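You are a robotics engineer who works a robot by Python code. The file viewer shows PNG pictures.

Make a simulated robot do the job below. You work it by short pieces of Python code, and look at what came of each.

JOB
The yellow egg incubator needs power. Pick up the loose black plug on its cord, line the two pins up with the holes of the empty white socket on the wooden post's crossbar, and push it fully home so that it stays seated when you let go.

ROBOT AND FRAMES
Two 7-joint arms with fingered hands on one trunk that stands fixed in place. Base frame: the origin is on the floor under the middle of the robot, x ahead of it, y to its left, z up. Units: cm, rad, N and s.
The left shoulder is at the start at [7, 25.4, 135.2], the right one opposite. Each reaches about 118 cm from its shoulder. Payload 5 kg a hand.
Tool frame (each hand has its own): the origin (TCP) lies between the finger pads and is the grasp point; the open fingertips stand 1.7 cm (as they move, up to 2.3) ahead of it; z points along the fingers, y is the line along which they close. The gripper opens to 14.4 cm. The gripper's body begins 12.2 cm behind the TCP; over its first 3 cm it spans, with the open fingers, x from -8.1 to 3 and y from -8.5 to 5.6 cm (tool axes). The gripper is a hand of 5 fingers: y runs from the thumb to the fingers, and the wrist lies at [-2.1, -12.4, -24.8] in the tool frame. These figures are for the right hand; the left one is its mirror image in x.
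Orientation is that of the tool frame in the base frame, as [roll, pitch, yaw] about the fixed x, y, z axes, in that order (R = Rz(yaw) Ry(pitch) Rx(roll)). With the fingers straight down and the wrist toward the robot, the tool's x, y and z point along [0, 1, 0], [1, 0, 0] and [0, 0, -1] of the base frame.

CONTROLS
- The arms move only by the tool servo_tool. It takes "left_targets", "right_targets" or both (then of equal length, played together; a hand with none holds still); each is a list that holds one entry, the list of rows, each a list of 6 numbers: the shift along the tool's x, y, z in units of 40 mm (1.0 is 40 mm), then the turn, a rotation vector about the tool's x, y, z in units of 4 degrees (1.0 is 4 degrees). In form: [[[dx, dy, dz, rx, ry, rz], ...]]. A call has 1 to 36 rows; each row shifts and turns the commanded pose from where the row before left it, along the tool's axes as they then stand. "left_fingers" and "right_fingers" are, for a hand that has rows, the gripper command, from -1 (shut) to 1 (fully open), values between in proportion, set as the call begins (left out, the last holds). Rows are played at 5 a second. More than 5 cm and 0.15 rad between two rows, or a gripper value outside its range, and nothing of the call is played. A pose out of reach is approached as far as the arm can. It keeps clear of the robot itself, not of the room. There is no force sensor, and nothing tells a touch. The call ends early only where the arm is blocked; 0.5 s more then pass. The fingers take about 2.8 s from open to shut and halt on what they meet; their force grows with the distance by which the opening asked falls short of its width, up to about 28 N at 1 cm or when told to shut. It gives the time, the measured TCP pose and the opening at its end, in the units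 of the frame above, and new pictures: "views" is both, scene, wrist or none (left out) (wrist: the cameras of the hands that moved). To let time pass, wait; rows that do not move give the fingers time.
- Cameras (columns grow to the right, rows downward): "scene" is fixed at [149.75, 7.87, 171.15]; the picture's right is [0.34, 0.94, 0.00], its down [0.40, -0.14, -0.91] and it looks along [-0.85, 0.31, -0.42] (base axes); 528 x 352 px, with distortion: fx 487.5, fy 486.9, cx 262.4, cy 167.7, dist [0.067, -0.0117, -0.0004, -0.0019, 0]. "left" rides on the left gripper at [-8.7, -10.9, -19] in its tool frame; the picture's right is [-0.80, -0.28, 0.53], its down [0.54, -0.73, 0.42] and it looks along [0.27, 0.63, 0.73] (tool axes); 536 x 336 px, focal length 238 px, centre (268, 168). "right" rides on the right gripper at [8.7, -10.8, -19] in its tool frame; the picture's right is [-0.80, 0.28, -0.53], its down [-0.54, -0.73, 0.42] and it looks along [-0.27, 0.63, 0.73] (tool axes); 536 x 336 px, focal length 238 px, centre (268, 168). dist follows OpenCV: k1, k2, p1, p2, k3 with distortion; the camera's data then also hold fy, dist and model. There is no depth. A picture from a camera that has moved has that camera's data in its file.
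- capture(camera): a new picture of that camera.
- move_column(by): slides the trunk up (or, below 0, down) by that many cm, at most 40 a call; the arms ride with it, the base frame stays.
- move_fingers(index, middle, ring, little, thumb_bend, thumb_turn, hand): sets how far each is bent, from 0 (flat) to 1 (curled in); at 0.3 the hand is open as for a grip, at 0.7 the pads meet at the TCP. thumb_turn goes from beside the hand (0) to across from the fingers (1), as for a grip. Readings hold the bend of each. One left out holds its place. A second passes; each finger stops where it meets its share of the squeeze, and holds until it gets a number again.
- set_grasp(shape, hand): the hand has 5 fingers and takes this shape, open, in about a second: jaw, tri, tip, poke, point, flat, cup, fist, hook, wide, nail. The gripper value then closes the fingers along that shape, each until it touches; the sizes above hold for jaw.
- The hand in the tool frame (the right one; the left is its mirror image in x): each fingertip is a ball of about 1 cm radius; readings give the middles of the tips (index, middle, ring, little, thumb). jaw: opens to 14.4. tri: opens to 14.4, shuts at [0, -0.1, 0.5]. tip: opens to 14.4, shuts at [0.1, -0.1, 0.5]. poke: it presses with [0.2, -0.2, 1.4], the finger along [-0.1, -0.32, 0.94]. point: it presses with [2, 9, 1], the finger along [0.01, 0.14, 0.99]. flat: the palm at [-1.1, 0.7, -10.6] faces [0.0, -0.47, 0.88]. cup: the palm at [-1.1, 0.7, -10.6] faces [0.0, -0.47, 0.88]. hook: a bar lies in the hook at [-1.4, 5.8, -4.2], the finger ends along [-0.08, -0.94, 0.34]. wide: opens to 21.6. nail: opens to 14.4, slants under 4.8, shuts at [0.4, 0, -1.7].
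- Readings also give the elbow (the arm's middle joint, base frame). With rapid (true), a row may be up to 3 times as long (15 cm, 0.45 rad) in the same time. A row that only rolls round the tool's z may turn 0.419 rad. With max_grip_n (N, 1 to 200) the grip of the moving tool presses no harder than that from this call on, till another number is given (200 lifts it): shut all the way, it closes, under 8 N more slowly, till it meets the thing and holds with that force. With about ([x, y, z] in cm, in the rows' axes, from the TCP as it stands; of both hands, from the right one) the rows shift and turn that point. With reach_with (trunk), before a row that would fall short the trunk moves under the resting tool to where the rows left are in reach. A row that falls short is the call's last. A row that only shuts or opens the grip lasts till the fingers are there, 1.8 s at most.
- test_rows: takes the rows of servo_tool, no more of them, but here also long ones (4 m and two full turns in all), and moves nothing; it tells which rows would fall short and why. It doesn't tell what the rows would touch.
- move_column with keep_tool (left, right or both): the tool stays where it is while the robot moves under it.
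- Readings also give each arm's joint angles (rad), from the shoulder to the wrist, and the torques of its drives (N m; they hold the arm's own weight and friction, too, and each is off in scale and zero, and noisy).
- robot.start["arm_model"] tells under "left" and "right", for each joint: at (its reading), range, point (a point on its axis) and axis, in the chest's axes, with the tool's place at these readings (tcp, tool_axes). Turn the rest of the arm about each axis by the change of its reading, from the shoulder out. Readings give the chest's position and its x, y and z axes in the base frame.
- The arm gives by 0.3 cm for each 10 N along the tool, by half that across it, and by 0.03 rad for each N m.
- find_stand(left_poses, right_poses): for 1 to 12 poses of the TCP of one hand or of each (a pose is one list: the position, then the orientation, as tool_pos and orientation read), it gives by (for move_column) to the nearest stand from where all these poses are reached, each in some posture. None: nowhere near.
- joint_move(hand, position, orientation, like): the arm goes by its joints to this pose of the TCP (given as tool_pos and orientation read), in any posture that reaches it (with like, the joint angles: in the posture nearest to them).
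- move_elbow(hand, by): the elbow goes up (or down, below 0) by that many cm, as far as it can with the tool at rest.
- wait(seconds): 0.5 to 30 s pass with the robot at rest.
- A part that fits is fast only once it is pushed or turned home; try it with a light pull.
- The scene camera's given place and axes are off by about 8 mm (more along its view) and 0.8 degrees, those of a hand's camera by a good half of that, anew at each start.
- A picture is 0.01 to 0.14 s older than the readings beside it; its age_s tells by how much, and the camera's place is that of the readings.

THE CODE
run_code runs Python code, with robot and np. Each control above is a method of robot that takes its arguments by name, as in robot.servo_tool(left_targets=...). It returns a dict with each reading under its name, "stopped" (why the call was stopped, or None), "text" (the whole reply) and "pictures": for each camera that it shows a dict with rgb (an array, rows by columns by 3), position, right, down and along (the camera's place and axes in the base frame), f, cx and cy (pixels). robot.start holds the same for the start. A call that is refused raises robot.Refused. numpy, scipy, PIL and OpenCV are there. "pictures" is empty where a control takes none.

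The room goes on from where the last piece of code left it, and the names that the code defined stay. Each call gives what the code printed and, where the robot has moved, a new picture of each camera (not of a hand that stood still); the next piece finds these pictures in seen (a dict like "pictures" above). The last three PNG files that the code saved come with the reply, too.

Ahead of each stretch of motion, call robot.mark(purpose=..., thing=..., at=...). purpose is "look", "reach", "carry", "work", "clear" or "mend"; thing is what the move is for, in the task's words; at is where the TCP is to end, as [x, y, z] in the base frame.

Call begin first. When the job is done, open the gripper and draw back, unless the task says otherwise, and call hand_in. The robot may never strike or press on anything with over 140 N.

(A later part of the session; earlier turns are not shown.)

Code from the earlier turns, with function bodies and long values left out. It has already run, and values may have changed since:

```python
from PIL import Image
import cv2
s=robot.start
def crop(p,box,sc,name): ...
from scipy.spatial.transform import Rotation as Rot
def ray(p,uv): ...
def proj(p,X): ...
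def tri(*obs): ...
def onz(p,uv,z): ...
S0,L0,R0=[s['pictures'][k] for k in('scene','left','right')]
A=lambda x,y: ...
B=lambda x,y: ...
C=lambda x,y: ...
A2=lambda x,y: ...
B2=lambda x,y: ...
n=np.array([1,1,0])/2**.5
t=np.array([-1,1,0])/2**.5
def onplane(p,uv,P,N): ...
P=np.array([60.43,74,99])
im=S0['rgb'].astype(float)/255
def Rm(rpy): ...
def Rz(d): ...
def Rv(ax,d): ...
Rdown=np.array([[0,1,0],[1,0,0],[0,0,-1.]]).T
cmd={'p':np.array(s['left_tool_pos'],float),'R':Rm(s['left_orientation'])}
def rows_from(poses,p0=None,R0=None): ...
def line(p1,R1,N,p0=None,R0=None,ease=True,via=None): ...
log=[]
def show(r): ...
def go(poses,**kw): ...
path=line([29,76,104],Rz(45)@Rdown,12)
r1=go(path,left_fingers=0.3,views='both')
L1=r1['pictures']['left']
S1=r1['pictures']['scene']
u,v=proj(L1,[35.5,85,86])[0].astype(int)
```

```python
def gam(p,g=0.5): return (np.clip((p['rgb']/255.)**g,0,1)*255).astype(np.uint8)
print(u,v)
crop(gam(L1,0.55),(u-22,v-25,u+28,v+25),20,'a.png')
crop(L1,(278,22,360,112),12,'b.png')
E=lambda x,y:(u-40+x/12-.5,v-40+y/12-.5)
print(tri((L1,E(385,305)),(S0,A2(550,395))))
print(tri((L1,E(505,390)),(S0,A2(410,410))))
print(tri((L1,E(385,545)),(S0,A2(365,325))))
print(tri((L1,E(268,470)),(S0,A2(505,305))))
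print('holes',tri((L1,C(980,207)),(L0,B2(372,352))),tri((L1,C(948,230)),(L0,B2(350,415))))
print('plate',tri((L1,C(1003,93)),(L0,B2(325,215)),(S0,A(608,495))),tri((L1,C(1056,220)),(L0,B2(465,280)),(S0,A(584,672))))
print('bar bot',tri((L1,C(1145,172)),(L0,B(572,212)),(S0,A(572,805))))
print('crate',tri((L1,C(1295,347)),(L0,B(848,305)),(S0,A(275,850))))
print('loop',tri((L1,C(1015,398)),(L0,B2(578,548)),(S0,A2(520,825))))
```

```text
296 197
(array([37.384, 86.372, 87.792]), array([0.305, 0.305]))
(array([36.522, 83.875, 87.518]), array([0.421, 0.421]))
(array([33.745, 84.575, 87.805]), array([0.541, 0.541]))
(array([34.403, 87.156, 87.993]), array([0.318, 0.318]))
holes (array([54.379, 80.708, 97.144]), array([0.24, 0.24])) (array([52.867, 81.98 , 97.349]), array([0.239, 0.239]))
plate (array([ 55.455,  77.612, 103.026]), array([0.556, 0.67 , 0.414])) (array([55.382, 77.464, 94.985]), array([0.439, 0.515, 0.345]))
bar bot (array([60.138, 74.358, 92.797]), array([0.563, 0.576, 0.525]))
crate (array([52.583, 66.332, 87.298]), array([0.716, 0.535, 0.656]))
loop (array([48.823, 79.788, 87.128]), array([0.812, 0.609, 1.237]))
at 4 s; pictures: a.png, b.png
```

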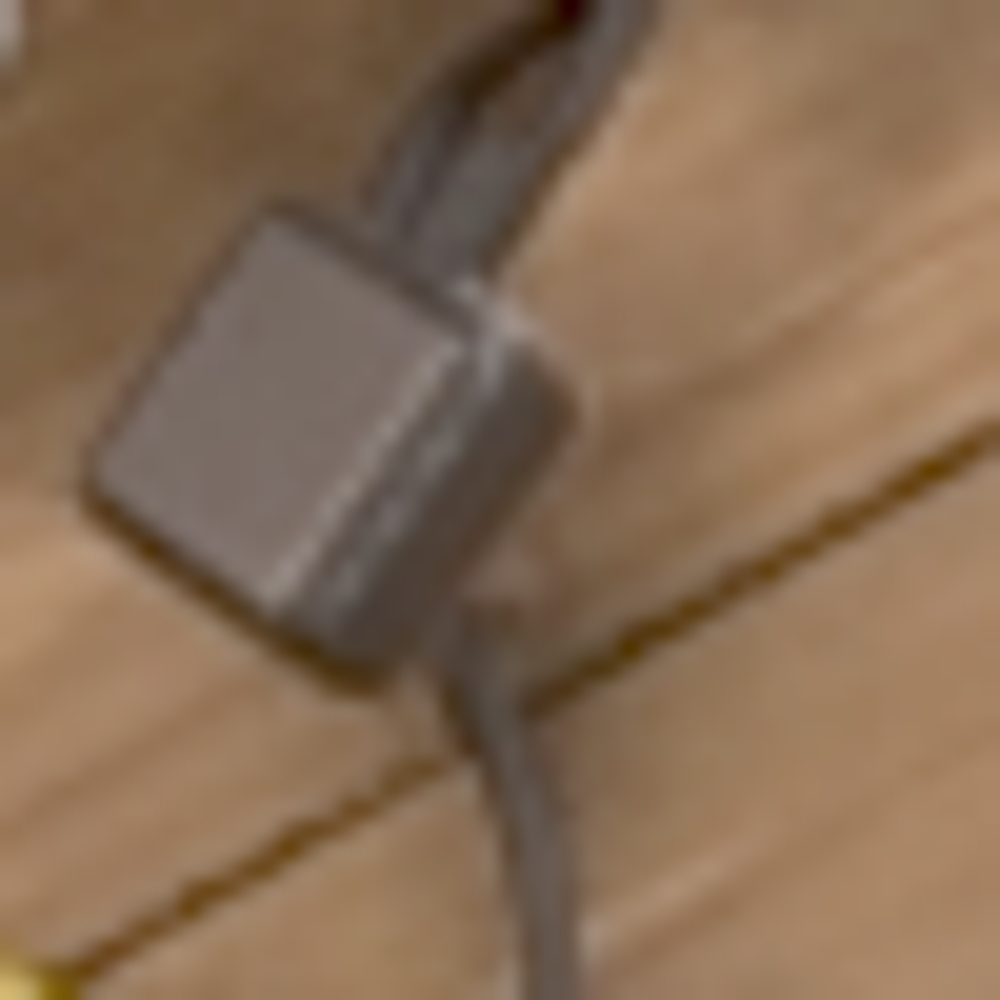

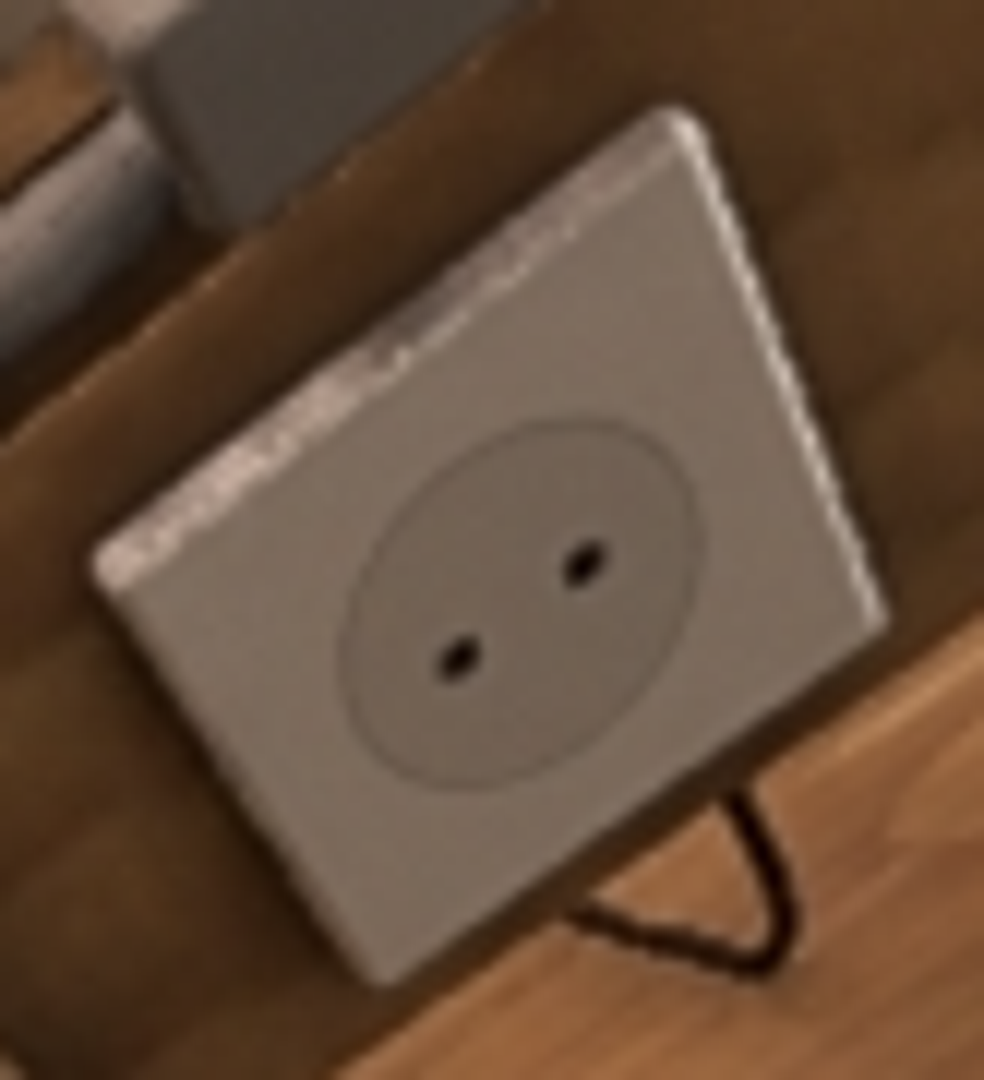

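```python
def nt(X): X=np.array(X); return np.array([X@n,X@t,X[2]])
print('incub top corner',*(lambda r:(nt(r[0]),r[1]))(tri((L1,C(768,630)),(S0,A(476,402)))))
print('incub bot corner',*(lambda r:(nt(r[0]),r[1]))(tri((L1,C(832,668)),(S0,A(468,535)))))
print('incub far corner',*(lambda r:(nt(r[0]),r[1]))(tri((L1,C(530,780)),(S0,A(595,175)))))
for q in [(880,503),(935,455),(830,668),(943,1003)]: print(q,nt(onz(L1,C(*q),83.5)))
for q in [(490,560),(530,620),(550,800),(450,310),(490,230),(640,140),(880,5)]: print('cord',onz(L1,E(*q),83.8))
crop(gam(S1,0.8),(300,145,400,245),10,'a.png')
crop(gam(L1,0.8),(110,190,330,336),5,'b.png')
```

```text
incub top corner [83.553 40.539 91.85 ] [0.223 0.223]
incub bot corner [83.655 40.971 84.261] [0.098 0.098]
incub far corner [83.693 59.372 93.98 ] [1.415 1.415]
(880, 503) [93.284 33.741 83.5  ]
(935, 455) [94.156 28.771 83.5  ]
(830, 668) [84.227 41.499 83.5  ]
(943, 1003) [65.498 41.698 83.5  ]
cord [34.828 85.88  83.8  ]
cord [34.074 84.832 83.8  ]
cord [31.516 83.476 83.8  ]
cord [38.764 88.253 83.8  ]
cord [40.288 88.058 83.8  ]
cord [42.311 85.891 83.8  ]
cord [45.244 82.528 83.8  ]
at 4 s; pictures: a.png, b.png
```

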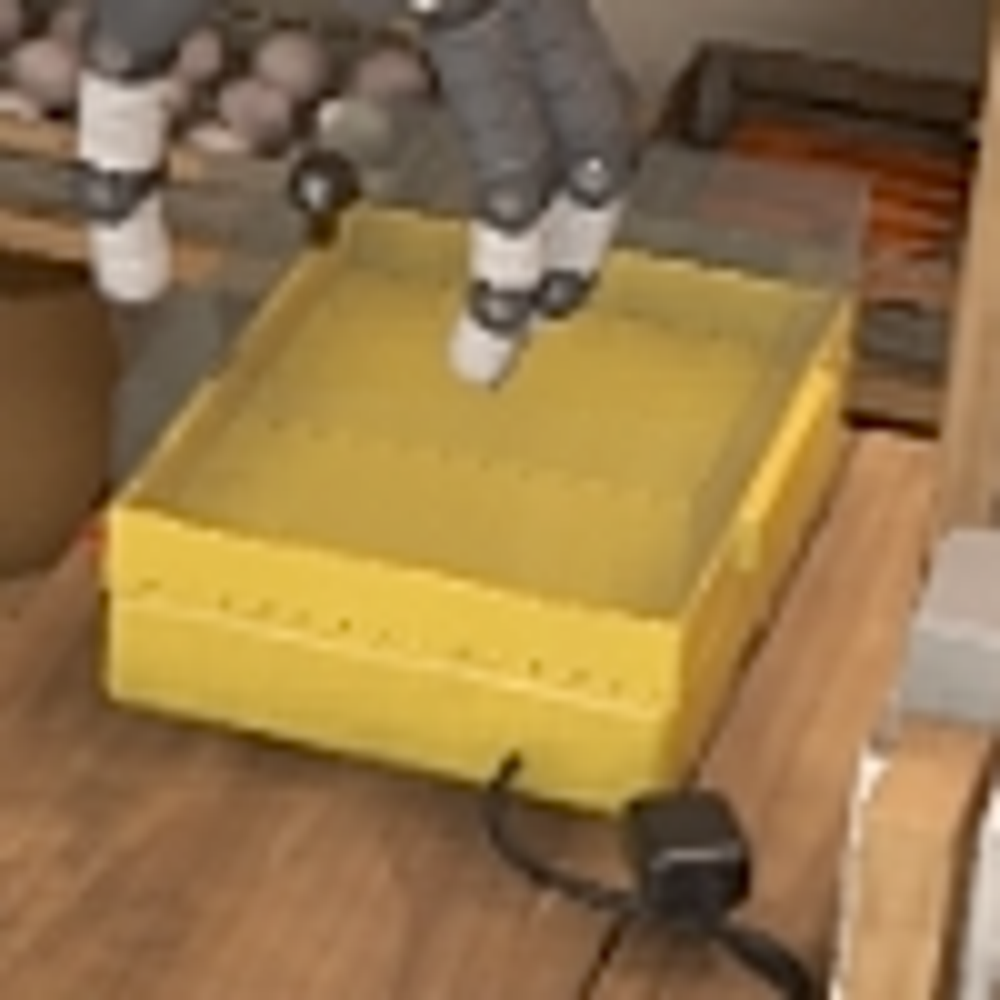

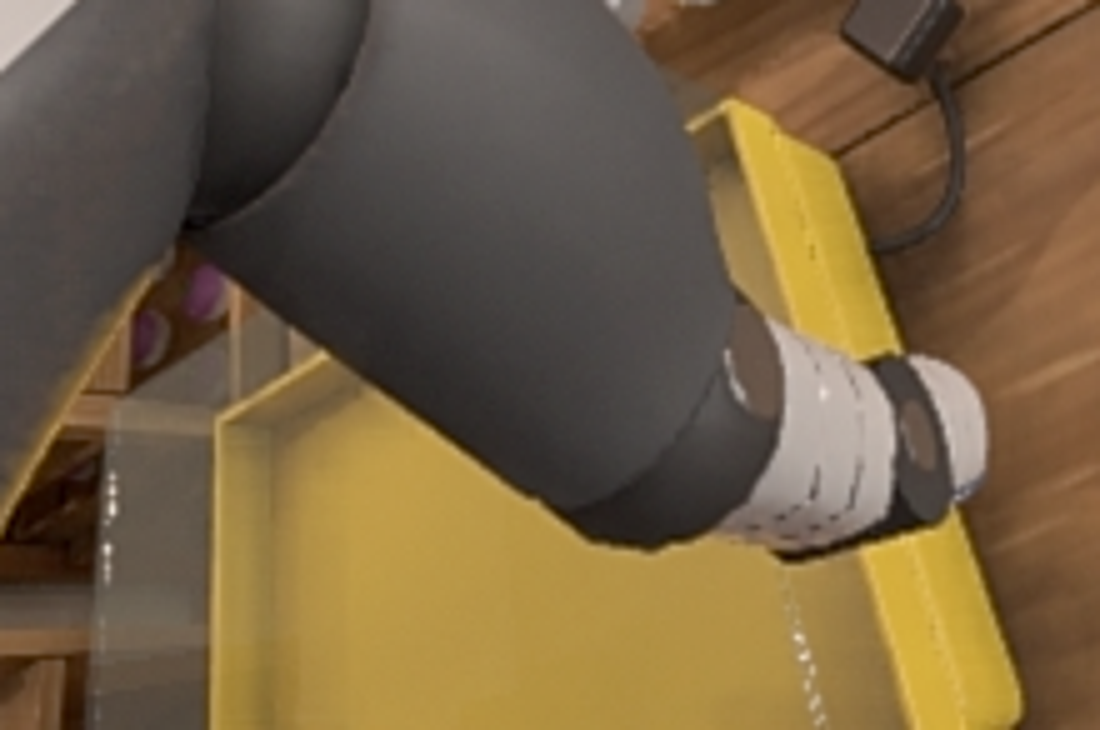

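```python
def hand_spheres(yt=5.7,yr=None):
    yr=yt if yr is None else yr
    S=[]
    def cap(a,b,r,name,k=5):
        for w_ in np.linspace(0,1,k): S.append((np.array(a)*(1-w_)+np.array(b)*w_,r,name))
    for nm,xt,xk,zt,y in (('idx',-0.9,-1.7,0.6,yt),('mid',1.5,1.2,0.6,yt),('ring',3.9,4.0,0,yr),('lit',6.0,6.6,-1.8,yr+0.3)):
        pip=(xt*.5+xk*.5,y*0.55+4.2,zt-4.9); mcp=(xk,4.0,-10.0)
        cap((xt,y,zt),pip,1.1,nm);cap(pip,mcp,1.3,nm)
        cap((xk*.95,3.4,-11.2),(xk*.75+.5,-4,-16),1.8,'palm')
    cap((0,-yt,0.3),(0,-yt*.6-3.0,-3),1.1,'thumb');cap((0,-yt*.6-3.0,-3),(-0.3,-yt*.3-4,-7),1.5,'thumb');cap((-0.3,-yt*.3-4,-7),(-0.5,-4.5,-13),2.3,'thenar')
    cap((2.1,-6,-18),(2.1,-9,-21.5),4,'wrist');S.append((np.array([2.1,-12.4,-24.8]),5.5,'wrist'))
    S.append((np.array([-8.7,-10.9,-19.])-1.2*np.array([.27,.63,.73]),2.5,'cam'))
    return S
boxes={'incub':([65,40.5,83],[83.8,70,97]),'post':([93.5,28.3,83],[100,34.3,200]),'bar':([95,9.5,93],[97.5,29,105]),'plate':([93.8,15.2,95],[95,23.4,103.5]),'jbox':([94.3,14,105],[97.5,22,108.5]),'table':([60,-80,70],[140,90,83.6]),'crate':([63.5,-15,83],[85,10.5,88.5])}
def clear(p,R,S):
    out={}
    for nm,(lo,hi) in boxes.items():
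        best=(99,'')
        for c_,r_,pn in S:
            X=nt(p+R@c_);d=np.linalg.norm(np.maximum(0,np.maximum(np.array(lo)-X,X-np.array(hi))))-r_
            if d<best[0]:best=(round(float(d),1),pn)
        out[nm]=best
    return out
def clearpath(path,S):
    res=[clear(p,R,S) for p,R in path]
    return {k:min((r[k]+(i,) for i,r in enumerate(res))) for k in boxes}
def overlay(pic,pts,box,sc,name,rad=None,g=1):
    im=cv2.resize(gam(pic,g)[box[1]:box[3],box[0]:box[2]],None,fx=sc,fy=sc,interpolation=cv2.INTER_CUBIC)
    uv=proj(pic,np.array(pts))
    for i,(a,b) in enumerate(uv):
        r_=2 if rad is None else int(rad[i]*pic['f']/((pts[i]-pic['position'])@pic['along'])*sc)
        cv2.circle(im,(int((a-box[0]+.5)*sc),int((b-box[1]+.5)*sc)),r_,(0,255,0),1)
    Image.fromarray(im).save(name)
def pose(r): return np.array(r['left_tool_pos']),Rm(r['left_orientation'])
p,R=pose(r1);HS=hand_spheres()
overlay(S1,[p+R@c for c,_,_ in HS],(260,60,390,200),7,'a.png',[r_ for _,r_,_ in HS])
for th in (68,75):
  for ph in (0,5,10):
    Rg=Rz(th)@Rdown@Rv([0,1,0],ph)
    print(th,ph,Rg[:,2],clear(np.array([35.7,85.4,87.3]),Rg,hand_spheres(4.2)))
```

```text
68 0 [ 0.  0. -1.] {'incub': (1.0, 'palm'), 'post': (1.3, 'idx'), 'bar': (6.4, 'palm'), 'plate': (10.6, 'palm'), 'jbox': (13.3, 'palm'), 'table': (2.0, 'idx'), 'crate': (19.6, 'cam')}
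68 5 [-0.081  0.033 -0.996] {'incub': (1.6, 'palm'), 'post': (0.9, 'idx'), 'bar': (5.5, 'palm'), 'plate': (9.6, 'palm'), 'jbox': (12.3, 'palm'), 'table': (1.9, 'idx'), 'crate': (18.0, 'cam')}
68 10 [-0.161  0.065 -0.985] {'incub': (2.3, 'palm'), 'post': (0.5, 'idx'), 'bar': (4.6, 'palm'), 'plate': (8.7, 'palm'), 'jbox': (11.4, 'palm'), 'table': (1.9, 'idx'), 'crate': (16.4, 'cam')}
75 0 [ 0.  0. -1.] {'incub': (0.4, 'palm'), 'post': (2.0, 'idx'), 'bar': (6.7, 'palm'), 'plate': (11.0, 'palm'), 'jbox': (11.8, 'cam'), 'table': (2.0, 'idx'), 'crate': (19.2, 'cam')}
75 5 [-0.084  0.023 -0.996] {'incub': (1.1, 'palm'), 'post': (1.5, 'idx'), 'bar': (5.8, 'palm'), 'plate': (10.0, 'palm'), 'jbox': (10.9, 'cam'), 'table': (1.9, 'idx'), 'crate': (17.7, 'cam')}
75 10 [-0.168  0.045 -0.985] {'incub': (1.8, 'palm'), 'post': (1.0, 'idx'), 'bar': (4.9, 'palm'), 'plate': (8.9, 'palm'), 'jbox': (10.1, 'cam'), 'table': (1.9, 'idx'), 'crate': (16.2, 'cam')}
at 4 s; pictures: a.png
```

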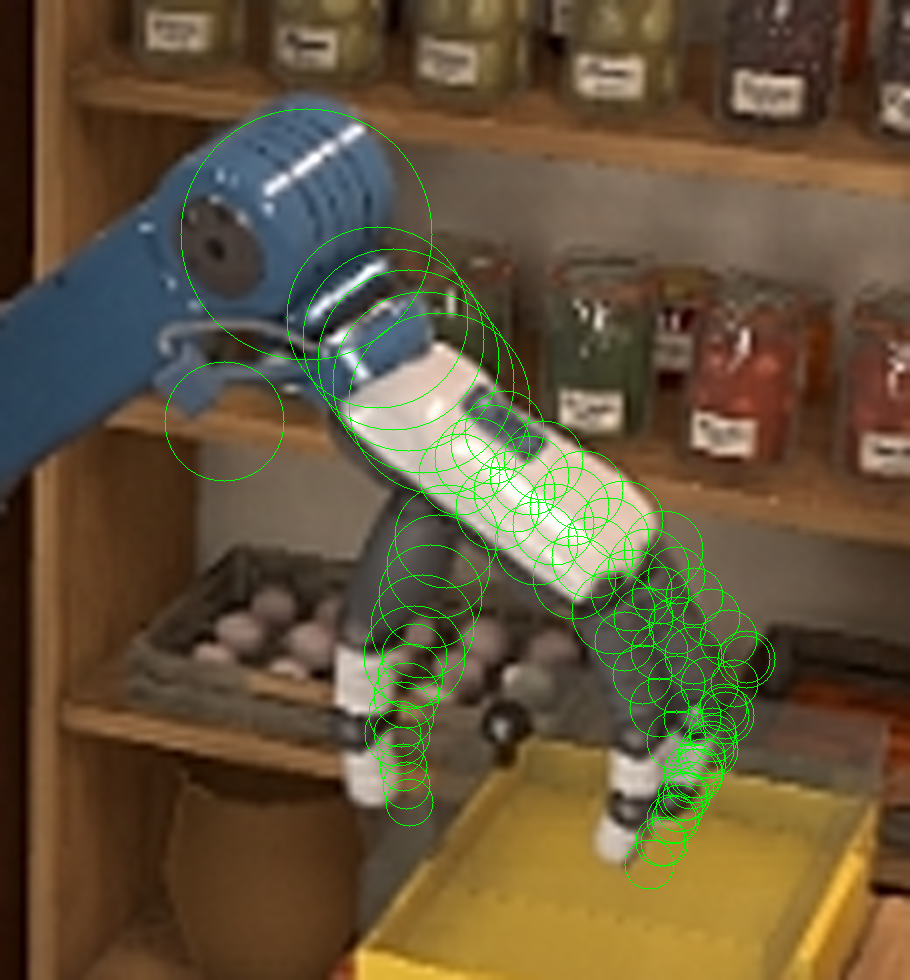

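```python
def tips(r,h='left'):
    p=np.array(r[h+'_tool_pos']);R=Rm(r[h+'_orientation']);return [p+R@np.array(q) for q in r[h+'_fingertips']]
overlay(S0,tips(s),(300,85,375,135),13,'a.png',[1]*5)
overlay(S0,tips(s,'right'),(60,185,135,235),13,'b.png',[1]*5)
overlay(L1,tips(r1),(200,140,320,310),6,'c.png',[1]*5)
```

```text
at 4 s; pictures: a.png, b.png, c.png
```

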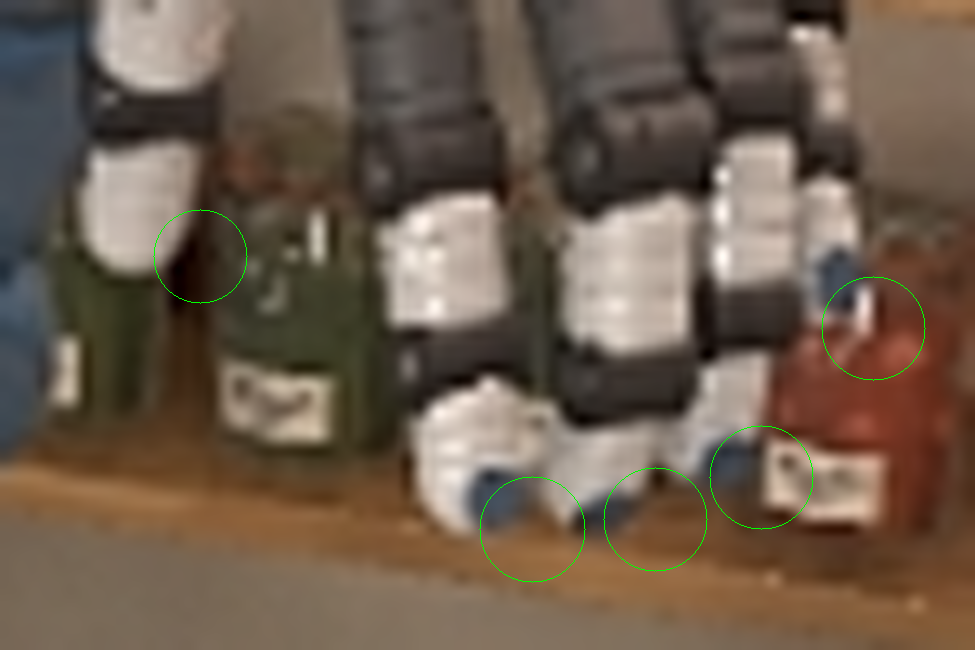

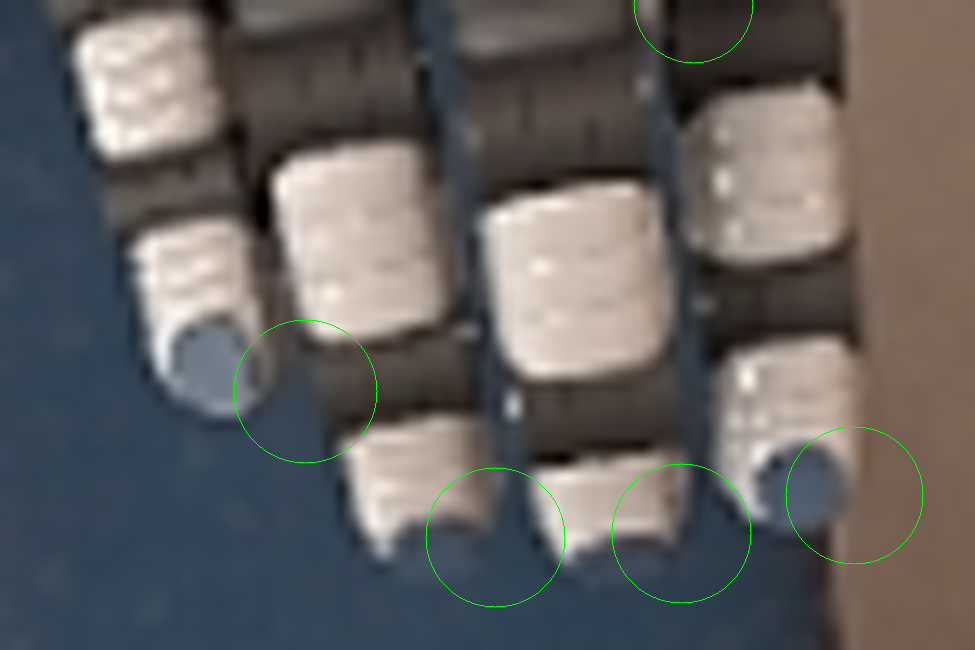

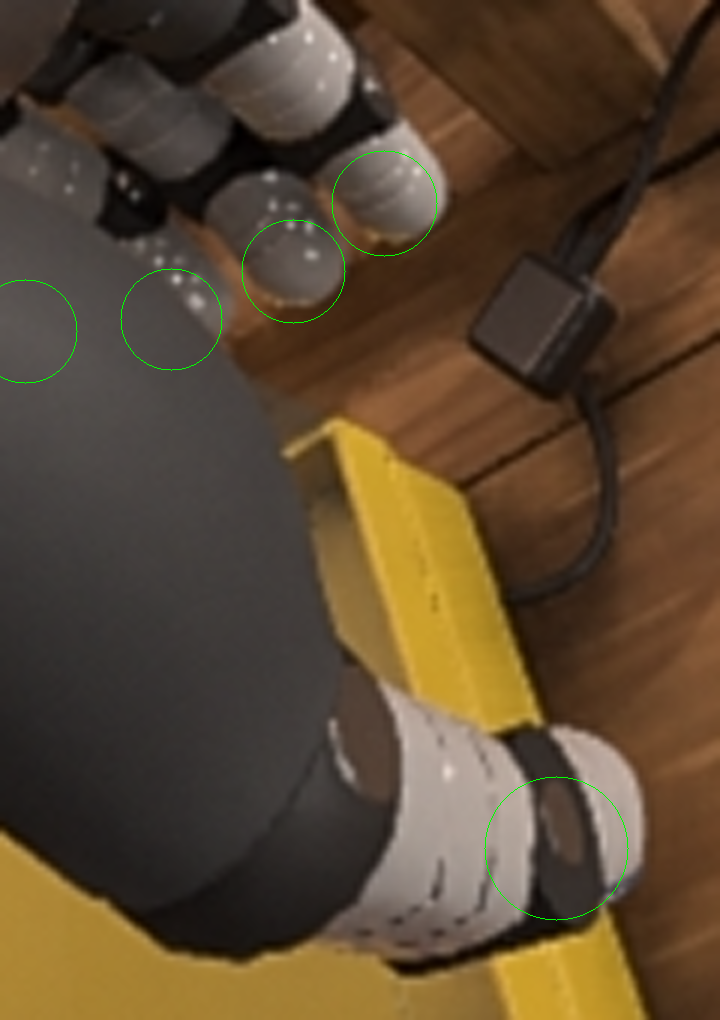

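```python
from scipy.optimize import least_squares
def Z(x0,y0,sc): return lambda x,y:(x0+x/sc-.5,y0+y/sc-.5)
def corr(pic,d):
    q=dict(pic);M=np.stack([pic['right'],pic['down'],pic['along']],1)
    q['position']=pic['position']+M@d[:3];M2=M@Rot.from_rotvec(np.radians(d[3:6])).as_matrix()
    q['right'],q['down'],q['along']=M2.T;return q
isS=lambda p:'dist' in p
known=[] # (pic,X,uv,sigma)
f=Z(300,85,13);T=tips(s)
known+=[(S0,T[4],f(136,222),.8),(S0,T[0],f(468,478),.8),(S0,T[1],f(598,478),.8)]
f=Z(60,185,13);T=tips(s,'right')
known+=[(S0,T[i],f(*q),1.5) for i,q in enumerate([(790,462),(612,505),(425,500),(213,358)])]
f=Z(260,60,7);T=tips(r1)
known+=[(S1,T[4],f(368,782),.7),(S1,T[0],f(620,838),.7)]
f=Z(200,140,6)
known+=[(L1,T[0],f(395,190),1.5),(L1,T[1],f(292,255),1.5),(L1,T[4],f(572,832),2.5)]
Bs=Z(278,22,12)
feat={'hR':[(L1,Bs(585,563),.3),(L0,B2(372,352),.4)],'hL':[(L1,Bs(458,660),.3),(L0,B2(350,415),.4)],
'pl_tr':[(L1,Bs(682,130),.7),(L0,B2(330,218),.7),(S0,A(606,497),1)],'pl_br':[(L1,Bs(888,622),.7),(L0,B2(465,280),.7),(S0,A(584,672),1)],
'barbot':[(L1,C(1145,172),.6),(L0,B(572,212),.6),(S0,A(572,805),.6)],
'bartop':[(L0,B(443,128),.7),(S0,A(618,535),.7)],
'crate':[(L1,C(1295,347),.8),(L0,B(848,305),.8),(S0,A(275,850),.8)],
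'crate2':[(S0,C(712,907),1),(L0,C(1345,480),1)],'crate3':[(S0,C(826,766),1),(L0,C(1290,778),1)],
'egg':[(S0,C(871,873),.7),(L0,C(1178,597),.7)],
'egg2':[(S0,C(955,845),.7),(L0,C(1090,658),.7),(L1,C(1468,352),1)],
'inc':[(L1,C(768,630),.8),(S0,A(476,402),.8)]}
cal={'L':np.zeros(6),'S':np.zeros(6)}
def cc(p): return corr(p,cal['S'] if isS(p) else cal['L'])
def BA(verbose=True):
    names=list(feat);x0=np.r_[cal['L'],cal['S'],np.concatenate([tri(*[(cc(p),uv) for p,uv,_ in feat[k]])[0] for k in names])]
    def res(x):
        c_=lambda p:corr(p,x[6:12] if isS(p) else x[:6])
        o=[x[:3]/.3,x[3:6]/.3,x[6:9]/np.array([.5,.5,.9]),x[9:12]/.5]
        for p,X,uv,sg in known:o.append((proj(c_(p),X)[0]-uv)/sg)
        for i,k in enumerate(names):
            for p,uv,sg in feat[k]:o.append((proj(c_(p),x[12+3*i:15+3*i])[0]-uv)/sg)
        return np.concatenate(o)
    so=least_squares(res,x0,loss='soft_l1',f_scale=1.5);x=so.x
    cal['L'],cal['S']=x[:6],x[6:12]
    P={k:x[12+3*i:15+3*i] for i,k in enumerate(names)}
    if verbose:
        print(cal,'rms',np.sqrt(np.mean(so.fun**2)))
        print('known',[np.round(proj(cc(p),X)[0]-uv,1).tolist() for p,X,uv,_ in known])
        for k in names:print(k,P[k],nt(P[k]),[np.round(proj(cc(p),P[k])[0]-uv,1).tolist() for p,uv,_ in feat[k]])
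    return P
PP=BA()
G=Z(u-22,v-25,20)
for a_,b_ in [((275,205),(548,392)),((475,330),(412,408)),((285,615),(368,325)),((88,478),(505,305))]:
    print(tri((cc(L1),G(*a_)),(cc(S0),A2(*b_))))
for q in [(880,503),(935,455)]: print(q,nt(onz(cc(L1),C(*q),83.6)))
for z in (83,84,85):
    print(z,[round(onz(cc(p_),C(*q),z)@n,2) for p_,q in [(S0,(1075,738)),(S0,(925,1050)),(L0,(955,1000)),(L0,(1035,705)),(L0,(1112,455)),(L1,(835,663)),(L1,(1295,392))]])
```

```text
{'L': array([-0.116,  0.069, -0.511, -0.328,  0.035,  0.044]), 'S': array([ 0.086,  0.193,  0.175, -0.284,  0.52 ,  0.246])} rms 0.5188760062031649
known [[0.0, -0.8], [0.0, 0.4], [-0.6, -0.4], [-0.3, -0.0], [-0.1, -0.3], [-0.1, 0.4], [1.3, 0.1], [1.0, -0.2], [-0.3, 0.3], [-0.8, 0.2], [1.5, 0.5], [-1.9, -2.6]]
hR [53.744 80.554 97.589] [94.963 18.958 97.589] [[0.0, -0.0], [-0.0, 0.0]]
hL [52.327 81.914 97.607] [94.923 20.921 97.607] [[-0.0, 0.0], [0.0, -0.0]]
pl_tr [ 56.029  78.463 101.783] [ 95.1    15.864 101.783] [[-0.0, -0.3], [0.5, 0.6], [0.6, 0.3]]
pl_br [55.92  78.256 93.732] [94.877 15.794 93.732] [[-0.2, -0.2], [0.3, 0.1], [-0.2, 0.4]]
barbot [60.713 75.041 91.696] [95.992 10.131 91.696] [[0.2, -0.1], [0.2, 0.3], [0.4, -0.1]]
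bartop [ 60.937  75.059 103.712] [ 96.163   9.986 103.712] [[-1.0, 0.0], [-0.8, 0.4]]
crate [52.926 66.877 86.087] [84.713  9.865 86.087] [[0.3, -0.0], [-0.6, 0.6], [0.0, 0.1]]
crate2 [55.619 36.179 86.558] [ 64.911 -13.746  86.558] [[0.2, 0.0], [0.1, -0.0]]
crate3 [38.915 52.886 85.639] [64.914  9.879 85.639] [[-1.0, -0.0], [-0.6, 0.1]]
egg [54.386 51.381 84.824] [74.789 -2.125 84.824] [[0.0, -0.0], [0.0, -0.0]]
egg2 [53.436 60.207 84.823] [80.357  4.788 84.823] [[0.1, -0.1], [0.2, -0.5], [-0.2, 0.3]]
inc [30.221 89.636 89.871] [84.752 42.013 89.871] [[0.0, 0.0], [0.0, -0.0]]
(array([37.574, 87.843, 86.12 ]), array([0.041, 0.041]))
(array([36.825, 85.276, 85.9  ]), array([0.109, 0.109]))
(array([33.739, 86.158, 85.858]), array([0.138, 0.138]))
(array([34.49 , 88.762, 86.147]), array([0.032, 0.032]))
(880, 503) [92.852 33.906 83.6  ]
(935, 455) [93.729 28.915 83.6  ]
83 [np.float64(85.47), np.float64(85.55), np.float64(83.99), np.float64(84.42), np.float64(84.0), np.float64(84.21), np.float64(84.14)]
84 [np.float64(85.77), np.float64(85.84), np.float64(83.66), np.float64(84.08), np.float64(83.67), np.float64(83.69), np.float64(83.62)]
85 [np.float64(86.06), np.float64(86.14), np.float64(83.33), np.float64(83.75), np.float64(83.34), np.float64(83.16), np.float64(83.09)]
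at 4 s; pictures: none, as the robot has not moved
```

```python
boxes={'incub':([66,41.9,81],[84.9,71,95.2]),'post':([94.3,29.2,81],[101,35.3,200]),'bar':([96,10,91.7],[98.5,30,103.8]),'plate':([94.9,15.8,93.6],[96,24,101.8]),'jbox':([95.3,15,103.8],[98.5,23,107.3]),'table':([60,-80,70],[140,90,81.7]),'crate':([64.5,-14,81],[85,10.2,87])}
Rg=Rz(74)@Rdown@Rv([0,1,0],4)
pg=np.array([35.65,87.0,85.4])-Rg[:,0]*0.3
pre=pg+[0,0,7.5]
path=line(pre,Rg,11,via=[35,85.5,104.5])
print(clearpath(path,hand_spheres(4.6)),clear(pg,Rg,hand_spheres(4.2)))
print(robot.test_rows(left_targets=[rows_from(path+line(pg,Rg,4,pre,Rg))])['text'])
# look ahead: final pose
Rf=np.stack([[0,0,1.],-t,n],1)@Rv([0,1,0],4)
pf=n*(94.95-1.9)+t*19.94+[0,0,97.3]
print(clear(pf,Rf,hand_spheres(2.5,4.2)))
lift=line(pg+[0,0,10]-3*n-4*t,Rg,5,pg,Rg)
print(robot.test_rows(left_targets=[rows_from(path+line(pg,Rg,4,pre,Rg)+lift+line(pf-8*n,Rf,14,lift[-1][0],Rg)+[(pf,Rf)])])['text'])
```

```text
{'incub': (2.3, 'lit', 10), 'post': (1.1, 'idx', 8), 'bar': (5.7, 'palm', 10), 'plate': (10.6, 'palm', 10), 'jbox': (11.4, 'palm', 10), 'table': (9.4, 'idx', 10), 'crate': (23.0, 'thumb', 10)} {'incub': (1.1, 'palm'), 'post': (1.1, 'idx'), 'bar': (5.7, 'palm'), 'plate': (10.4, 'palm'), 'jbox': (11.1, 'cam'), 'table': (1.9, 'idx'), 'crate': (18.3, 'cam')}
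every row is in reach
left fingertips at the last pose, as now bent (base frame): [[38.1, 92.1, 85.0], [35.9, 92.6, 85.1], [33.7, 93.5, 85.9], [31.9, 94.3, 87.8], [34.2, 81.2, 85.2]]
{'incub': (4.4, 'wrist'), 'post': (4.9, 'thumb'), 'bar': (1.2, 'idx'), 'plate': (0.1, 'idx'), 'jbox': (2.5, 'ring'), 'table': (2.7, 'cam'), 'crate': (8.3, 'palm')}
every row is in reach
left fingertips at the last pose, as now bent (base frame): [[56.1, 76.2, 96.8], [55.9, 76.2, 99.1], [55.5, 75.5, 101.5], [54.3, 73.9, 103.4], [47.8, 84.2, 97.6]]
at 4 s; pictures: scene
```

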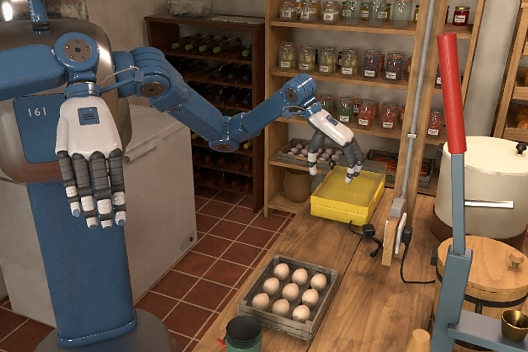

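```python
pre=pg+[0,0,8]-0.8*n
path=line(pre,Rg,11,via=[33.5,84.5,104.5])
print(clearpath(path,hand_spheres(4.6)))
robot.mark(purpose='reach',thing='loose black plug',at=[float(x) for x in pg])
r2=go(path,left_fingers=-0.15,views='both')
L2=r2['pictures']['left'];S2=r2['pictures']['scene']
crop(gam(L2,.8),(0,0,536,336),3,'c.png')
u2,v2=proj(cc(L2),[35.65,87,85])[0].astype(int);print(u2,v2);crop(gam(L2,.6),(u2-40,v2-40,u2+40,v2+40),12,'a.png')
crop(gam(S2,.8),(310,120,430,270),7,'b.png')
```

```text
{'incub': (1.5, 'lit', 10), 'post': (1.7, 'idx', 9), 'bar': (6.3, 'palm', 10), 'plate': (11.0, 'palm', 10), 'jbox': (11.8, 'palm', 10), 'table': (9.9, 'idx', 10), 'crate': (23.2, 'thumb', 10)}
stopped None t 6.3 pos [35.17 86.33 93.57] err [-0.202 -0.022  0.191] rot err deg [ 0.2   -0.046 -0.034]
  left_opening 6.03
  left_bend [0.53, 0.53, 0.53, 0.53, 0.53, 1.0]
  left_fingertips [[-0.75, 4.05, 0.61], [1.47, 3.96, 0.59], [3.9, 4.15, -0.08], [6.01, 4.43, -1.82], [-0.02, -4.19, 0.38]]
  left_joint angles [-0.487, 0.714, 0.876, 1.943, 0.353, -1.588, 0.819]
  left_joint torques [2.8, 32.99, 12.77, 11.07, -2.07, 1.33, 0.15]
  left_elbow [-6.67, 58.1, 104.31]
310 225
at 6 s; pictures: scene, left, c.png, a.png, b.png
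```

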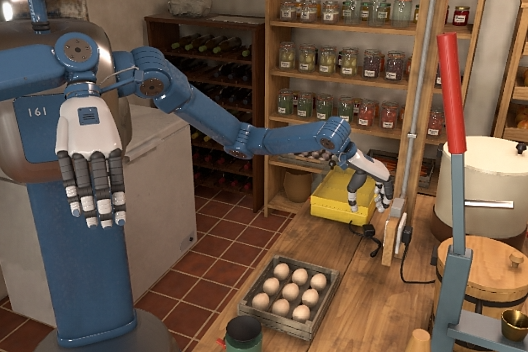

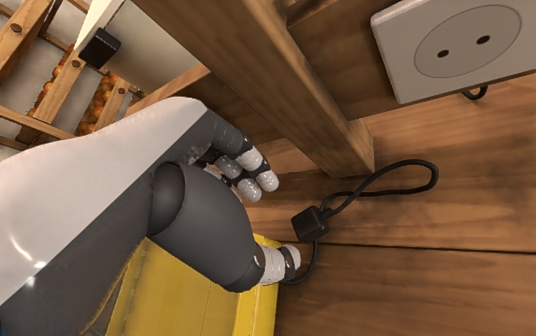

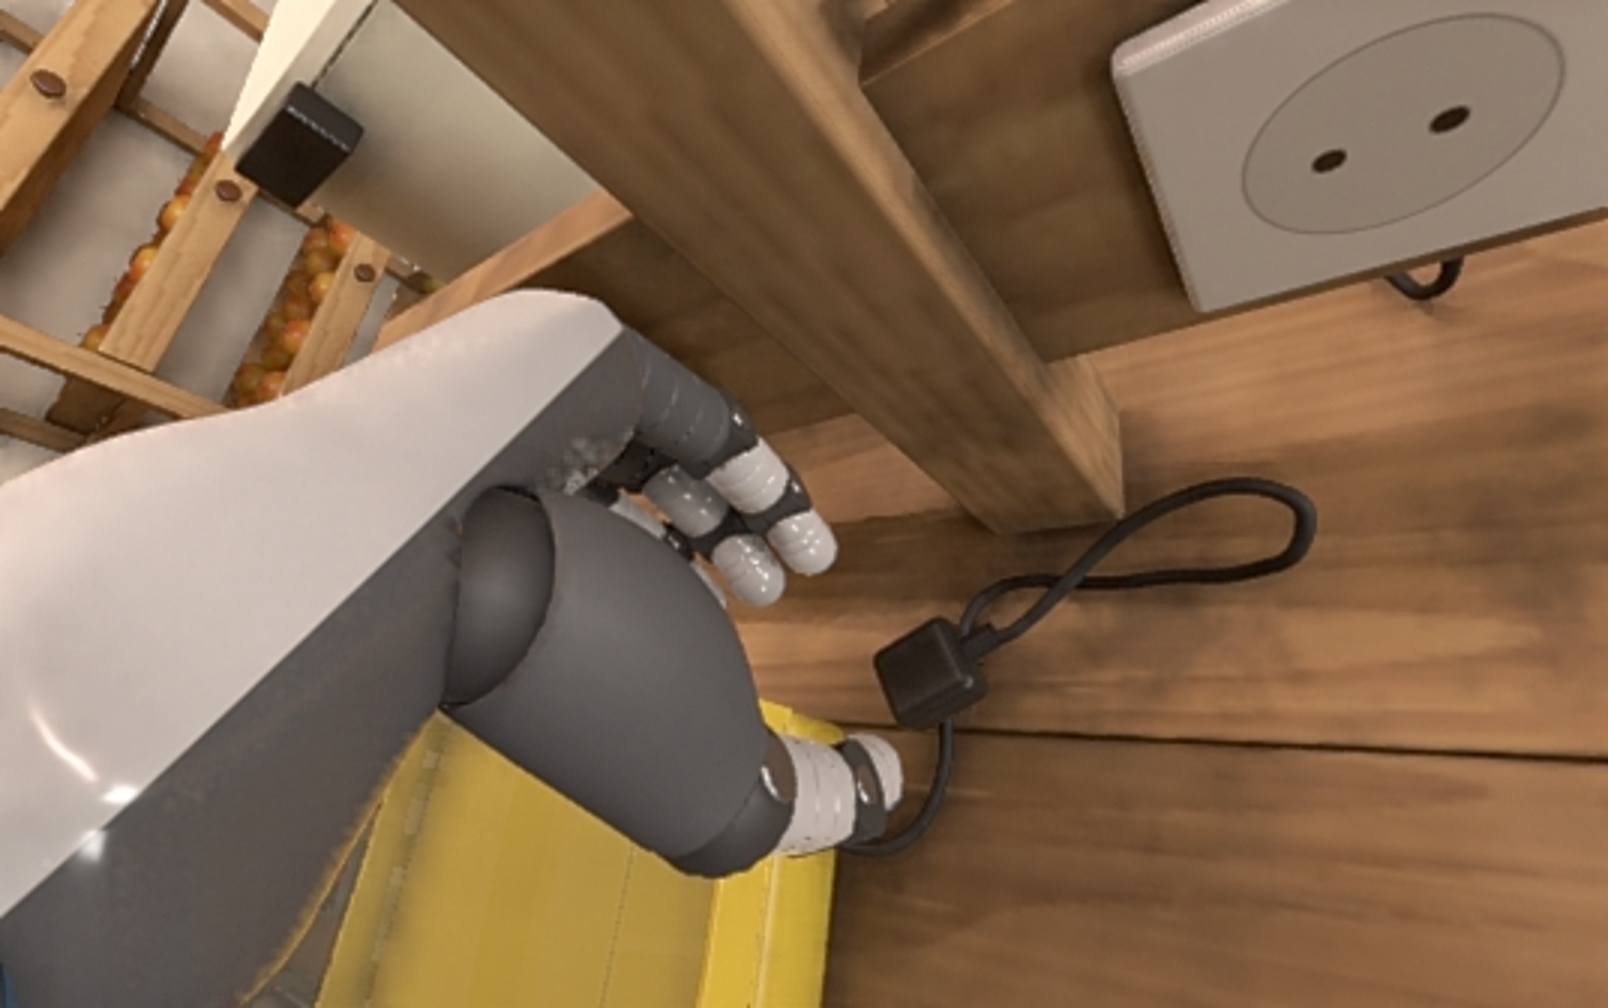

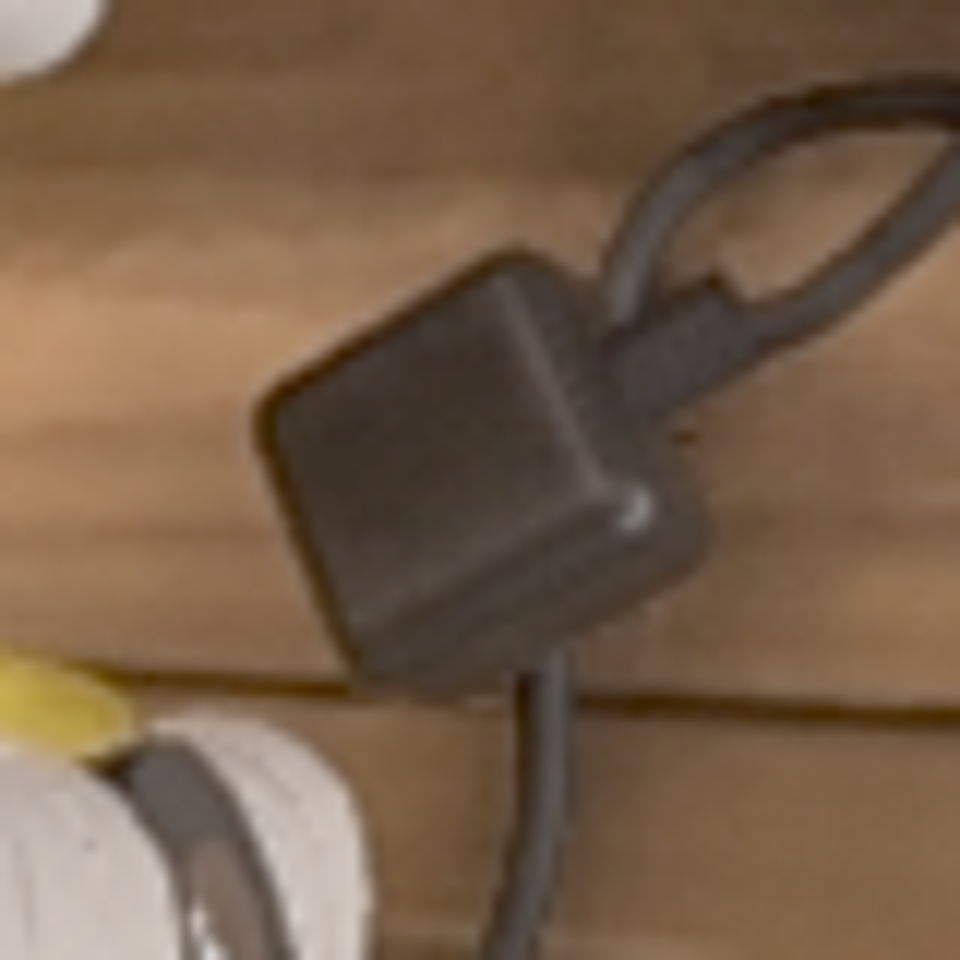

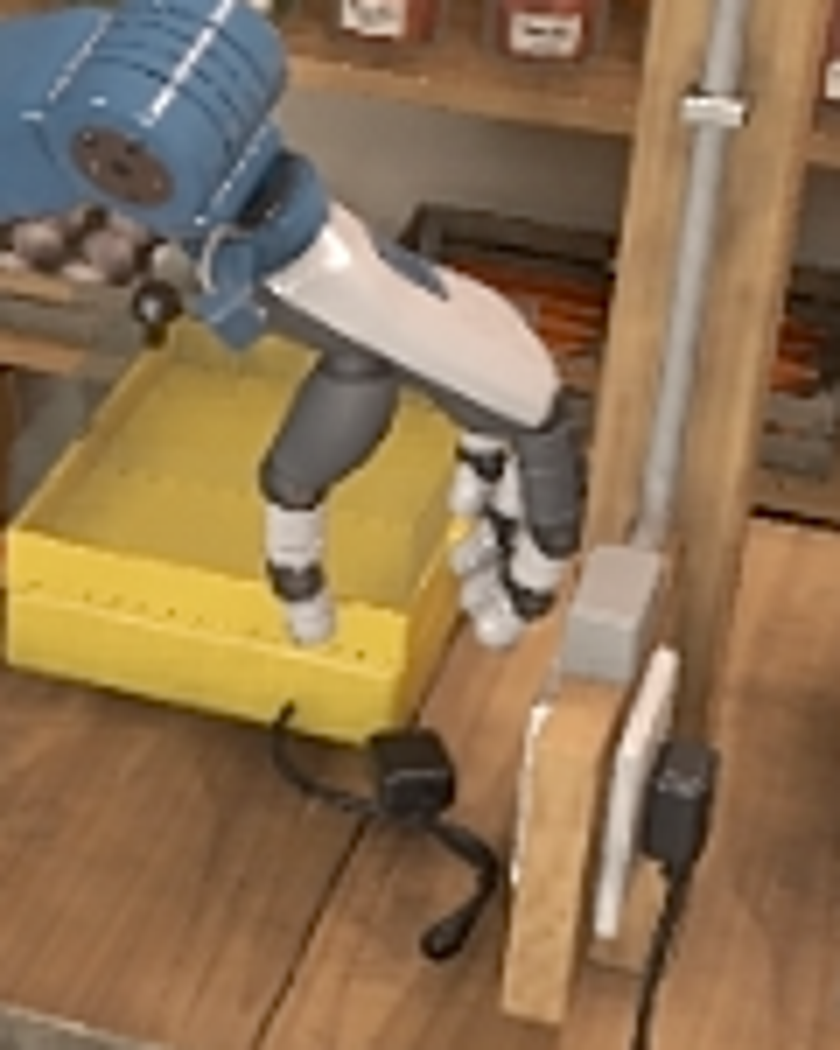

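```python
from scipy import ndimage as ndi
def blob(pic,uv,rad=6):
    g=pic['rgb'].astype(float).mean(2);u_,v_=int(round(uv[0])),int(round(uv[1]))
    w_=g[v_-rad:v_+rad+1,u_-rad:u_+rad+1];bg=np.median(np.r_[w_[0],w_[-1],w_[:,0],w_[:,-1]])
    m=np.clip((bg-w_)/(bg-w_.min())-.2,0,.6);yy,xx=np.mgrid[-rad:rad+1,-rad:rad+1]
    return (u_+(m*xx).sum()/m.sum(),v_+(m*yy).sum()/m.sum())
feat['hR']=[(L1,blob(L1,Bs(585,563),4),.25),(L0,blob(L0,B2(372,352),3),.4),(L2,blob(L2,C(1449,119),10),.25)]
feat['hL']=[(L1,blob(L1,Bs(458,660),4),.25),(L0,blob(L0,B2(350,415),3),.4),(L2,blob(L2,C(1329,160),10),.25)]
feat['pl_bl']=[(L1,Bs(385,988),.7),(L2,C(1200,312),.8)]
feat['postR']=[(L1,C(935,455),1.2),(L2,C(1124,518),1.2)]
feat['postL']=[(L1,C(880,503),1.2),(L2,C(997,533),1.2)]
feat['inc'].append((L2,C(762,700),2))
f=Z(310,120,7);T=tips(r2)
known+=[(S2,T[4],f(313,620),.7),(S2,T[0],f(497,625),.7),(L2,T[0],C(810,549),1.5),(L2,T[1],C(760,582),1.5)]
PP=BA()
def boxpts(c,R,h,r):
    sg=np.array([[i,j,k] for i in(-1,1) for j in(-1,1) for k in(-1,1)])
    return c+(sg*(np.array(h)-r))@R.T
sph=np.array([[np.cos(a)*np.cos(b),np.sin(a)*np.cos(b),np.sin(b)] for a in np.linspace(0,2*np.pi,24,endpoint=False) for b in np.linspace(-1.45,1.45,11)])
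from scipy.spatial import ConvexHull
def sil(pic,c,R,h,r):
    P=(boxpts(c,R,h,r)[:,None]+sph[None]*r).reshape(-1,3);uv=proj(pic,P);H=ConvexHull(uv);return uv[H.vertices],H.equations
def sdist(pic,c,R,h,r,pts):
    _,eq=sil(pic,c,R,h,r);return (np.array(pts)@eq[:,:2].T+eq[:,2]).max(1)
E2=Z(u2-40,v2-40,12)
silobs=[(L2,[E2(*q) for q in [(300,375),(400,305),(480,255),(520,244),(570,280),(700,495),(708,535),(670,578),(600,622),(480,682),(430,697),(370,688),(335,650),(295,555),(258,450),(255,412)]]),
(L1,[G(*q) for q in [(240,232),(170,320),(100,420),(75,470),(95,518),(200,600),(310,678),(360,698),(400,665),(480,555),(565,445),(580,405),(545,345),(340,222),(280,192)]]),
(S0,[A2(*q) for q in [(400,310),(490,302),(525,325),(550,390),(560,440),(545,488),(385,470),(365,400),(355,340)]])]
def fitplug(x0,silobs,fixdims=None):
    def un(x): return x[:3],Rz(x[3])@Rv([1,0,0],x[4]+1e-9)@Rv([0,1,0],x[5]+1e-9),x[6:9],x[9]
    def res(x):
        c,R,h,r=un(x);o=[sdist(cc(p),c,R,h,r,pts)/(.5 if isS(p) else .4) for p,pts in silobs]
        o.append(np.array([x[4]/8,x[5]/8,(x[9]-.4)/.15]));return np.concatenate(o)
    so=least_squares(res,x0,diff_step=None,x_scale=[.1,.1,.1,1,1,1,.1,.1,.1,.1]);return so.x,un(so.x),np.sqrt(np.mean(so.fun**2))
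x,pl,rms=fitplug([35.65,87,84.8,-16,0,0,1.8,1.55,1.2,.4],silobs);print(x,rms)
```

```text
{'L': array([-0.185,  0.094, -0.503, -0.188,  0.097,  0.136]), 'S': array([-0.024,  0.238,  0.162, -0.259,  0.577,  0.24 ])} rms 0.5541466780957782
known [[-0.1, -0.7], [-0.0, 0.5], [-0.6, -0.3], [-0.2, -0.1], [-0.0, -0.4], [-0.0, 0.3], [1.4, 0.0], [0.8, -0.2], [-0.4, 0.3], [-0.4, 0.5], [1.9, 0.9], [-1.2, -2.2], [0.3, -0.5], [0.2, -0.4], [-0.8, 0.1], [0.4, -0.0]]
hR [53.774 80.522 97.646] [94.961 18.913 97.646] [[0.2, -0.1], [0.1, -0.0], [-0.1, 0.0]]
hL [52.467 81.949 97.569] [95.047 20.847 97.569] [[-0.1, 0.0], [-0.1, 0.1], [0.0, 0.0]]
pl_tr [ 56.102  78.46  101.809] [ 95.149  15.809 101.809] [[0.0, -0.4], [0.5, 0.9], [0.6, 0.4]]
pl_br [56.001 78.249 93.756] [94.929 15.732 93.756] [[-0.2, -0.3], [0.3, 0.3], [-0.2, 0.5]]
barbot [60.777 75.018 91.735] [96.021 10.07  91.735] [[0.2, -0.2], [0.2, 0.5], [0.4, -0.0]]
bartop [ 61.026  75.014 103.782] [ 96.195   9.891 103.782] [[-1.0, 0.0], [-0.9, 0.4]]
crate [52.968 66.874 86.11 ] [84.741  9.833 86.11 ] [[0.3, -0.1], [-0.5, 0.8], [-0.0, 0.2]]
crate2 [55.635 36.16  86.597] [ 64.909 -13.771  86.597] [[0.1, 0.0], [0.0, -0.0]]
crate3 [38.969 52.904 85.692] [64.964  9.853 85.692] [[-1.0, -0.0], [-0.6, 0.1]]
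egg [54.438 51.365 84.882] [74.814 -2.173 84.882] [[-0.1, 0.0], [-0.1, 0.0]]
egg2 [53.473 60.2   84.846] [80.379  4.757 84.846] [[-0.0, -0.1], [0.2, -0.3], [-0.3, 0.1]]
inc [30.337 89.686 89.815] [84.869 41.966 89.815] [[0.4, -0.1], [0.1, 0.4], [-3.6, -0.0]]
pl_bl [50.198 84.148 93.663] [94.997 24.006 93.663] [[-0.4, 0.0], [0.2, 0.1]]
postR [45.717 86.219 84.11 ] [93.293 28.64  84.11 ] [[1.0, -0.1], [-0.5, -0.2]]
postL [42.036 90.661 82.813] [93.831 34.383 82.813] [[-1.7, -0.1], [0.7, 0.4]]
[ 35.676  87.168  85.15  -16.98    0.839   0.302   1.894   1.687   1.13    0.44 ] 0.7717109590569944
at 6 s; pictures: none, as the robot has not moved
```

```python
plug0=pl
for q in [(997,533),(1124,518)]: print(nt(onz(cc(L2),C(*q),82.1)))
Rg=Rz(73)@Rdown@Rv([0,1,0],3)
pg=np.array([35.68,87.17,85.95])-Rg[:,0]*0.3
print(clear(pg,Rg,hand_spheres(4.1)))
off=pose(r2)[0]-cmd['p']
path=line(pg-off*0.7,Rg,7,via=pg-off*.7+[0,0,5.5])
print(clearpath(path,hand_spheres(4.1)))
robot.mark(purpose='reach',thing='loose black plug',at=[float(x) for x in pg])
r3=go(path,views='both');print(pose(r3)[0]-pg)
L3=r3['pictures']['left'];S3=r3['pictures']['scene']
crop(gam(L3,.7),(210,150,350,290),7,'a.png')
crop(gam(S3,.8),(320,160,420,260),10,'b.png')
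crop(gam(L3,.8),(0,0,536,336),3,'c.png')
```

```text
[94.216 34.794 82.1  ]
[94.141 29.058 82.1  ]
{'incub': (1.5, 'palm'), 'post': (1.1, 'idx'), 'bar': (5.8, 'palm'), 'plate': (10.6, 'palm'), 'jbox': (11.4, 'cam'), 'table': (2.5, 'idx'), 'crate': (19.2, 'cam')}
{'incub': (1.3, 'lit', 0), 'post': (1.0, 'idx', 4), 'bar': (5.7, 'palm', 3), 'plate': (10.4, 'palm', 4), 'jbox': (11.2, 'cam', 4), 'table': (2.4, 'idx', 6), 'crate': (19.0, 'cam', 6)}
stopped None t 8.0 pos [35.94 86.98 85.77] err [-0.168 -0.118 -0.031] rot err deg [-0.165 -0.031 -0.158]
  left_opening 6.03
  left_bend [0.53, 0.53, 0.53, 0.53, 0.53, 1.0]
  left_fingertips [[-0.75, 4.05, 0.61], [1.47, 3.96, 0.59], [3.9, 4.15, -0.08], [6.01, 4.43, -1.82], [-0.02, -4.19, 0.38]]
  left_joint angles [-0.471, 0.66, 0.792, 1.838, 0.307, -1.424, 0.822]
  left_joint torques [4.03, 32.98, 13.03, 11.46, -1.98, 1.39, 0.23]
  left_elbow [-6.72, 55.92, 102.55]
[-0.026 -0.102 -0.164]
at 8 s; pictures: scene, left, a.png, b.png, c.png
```

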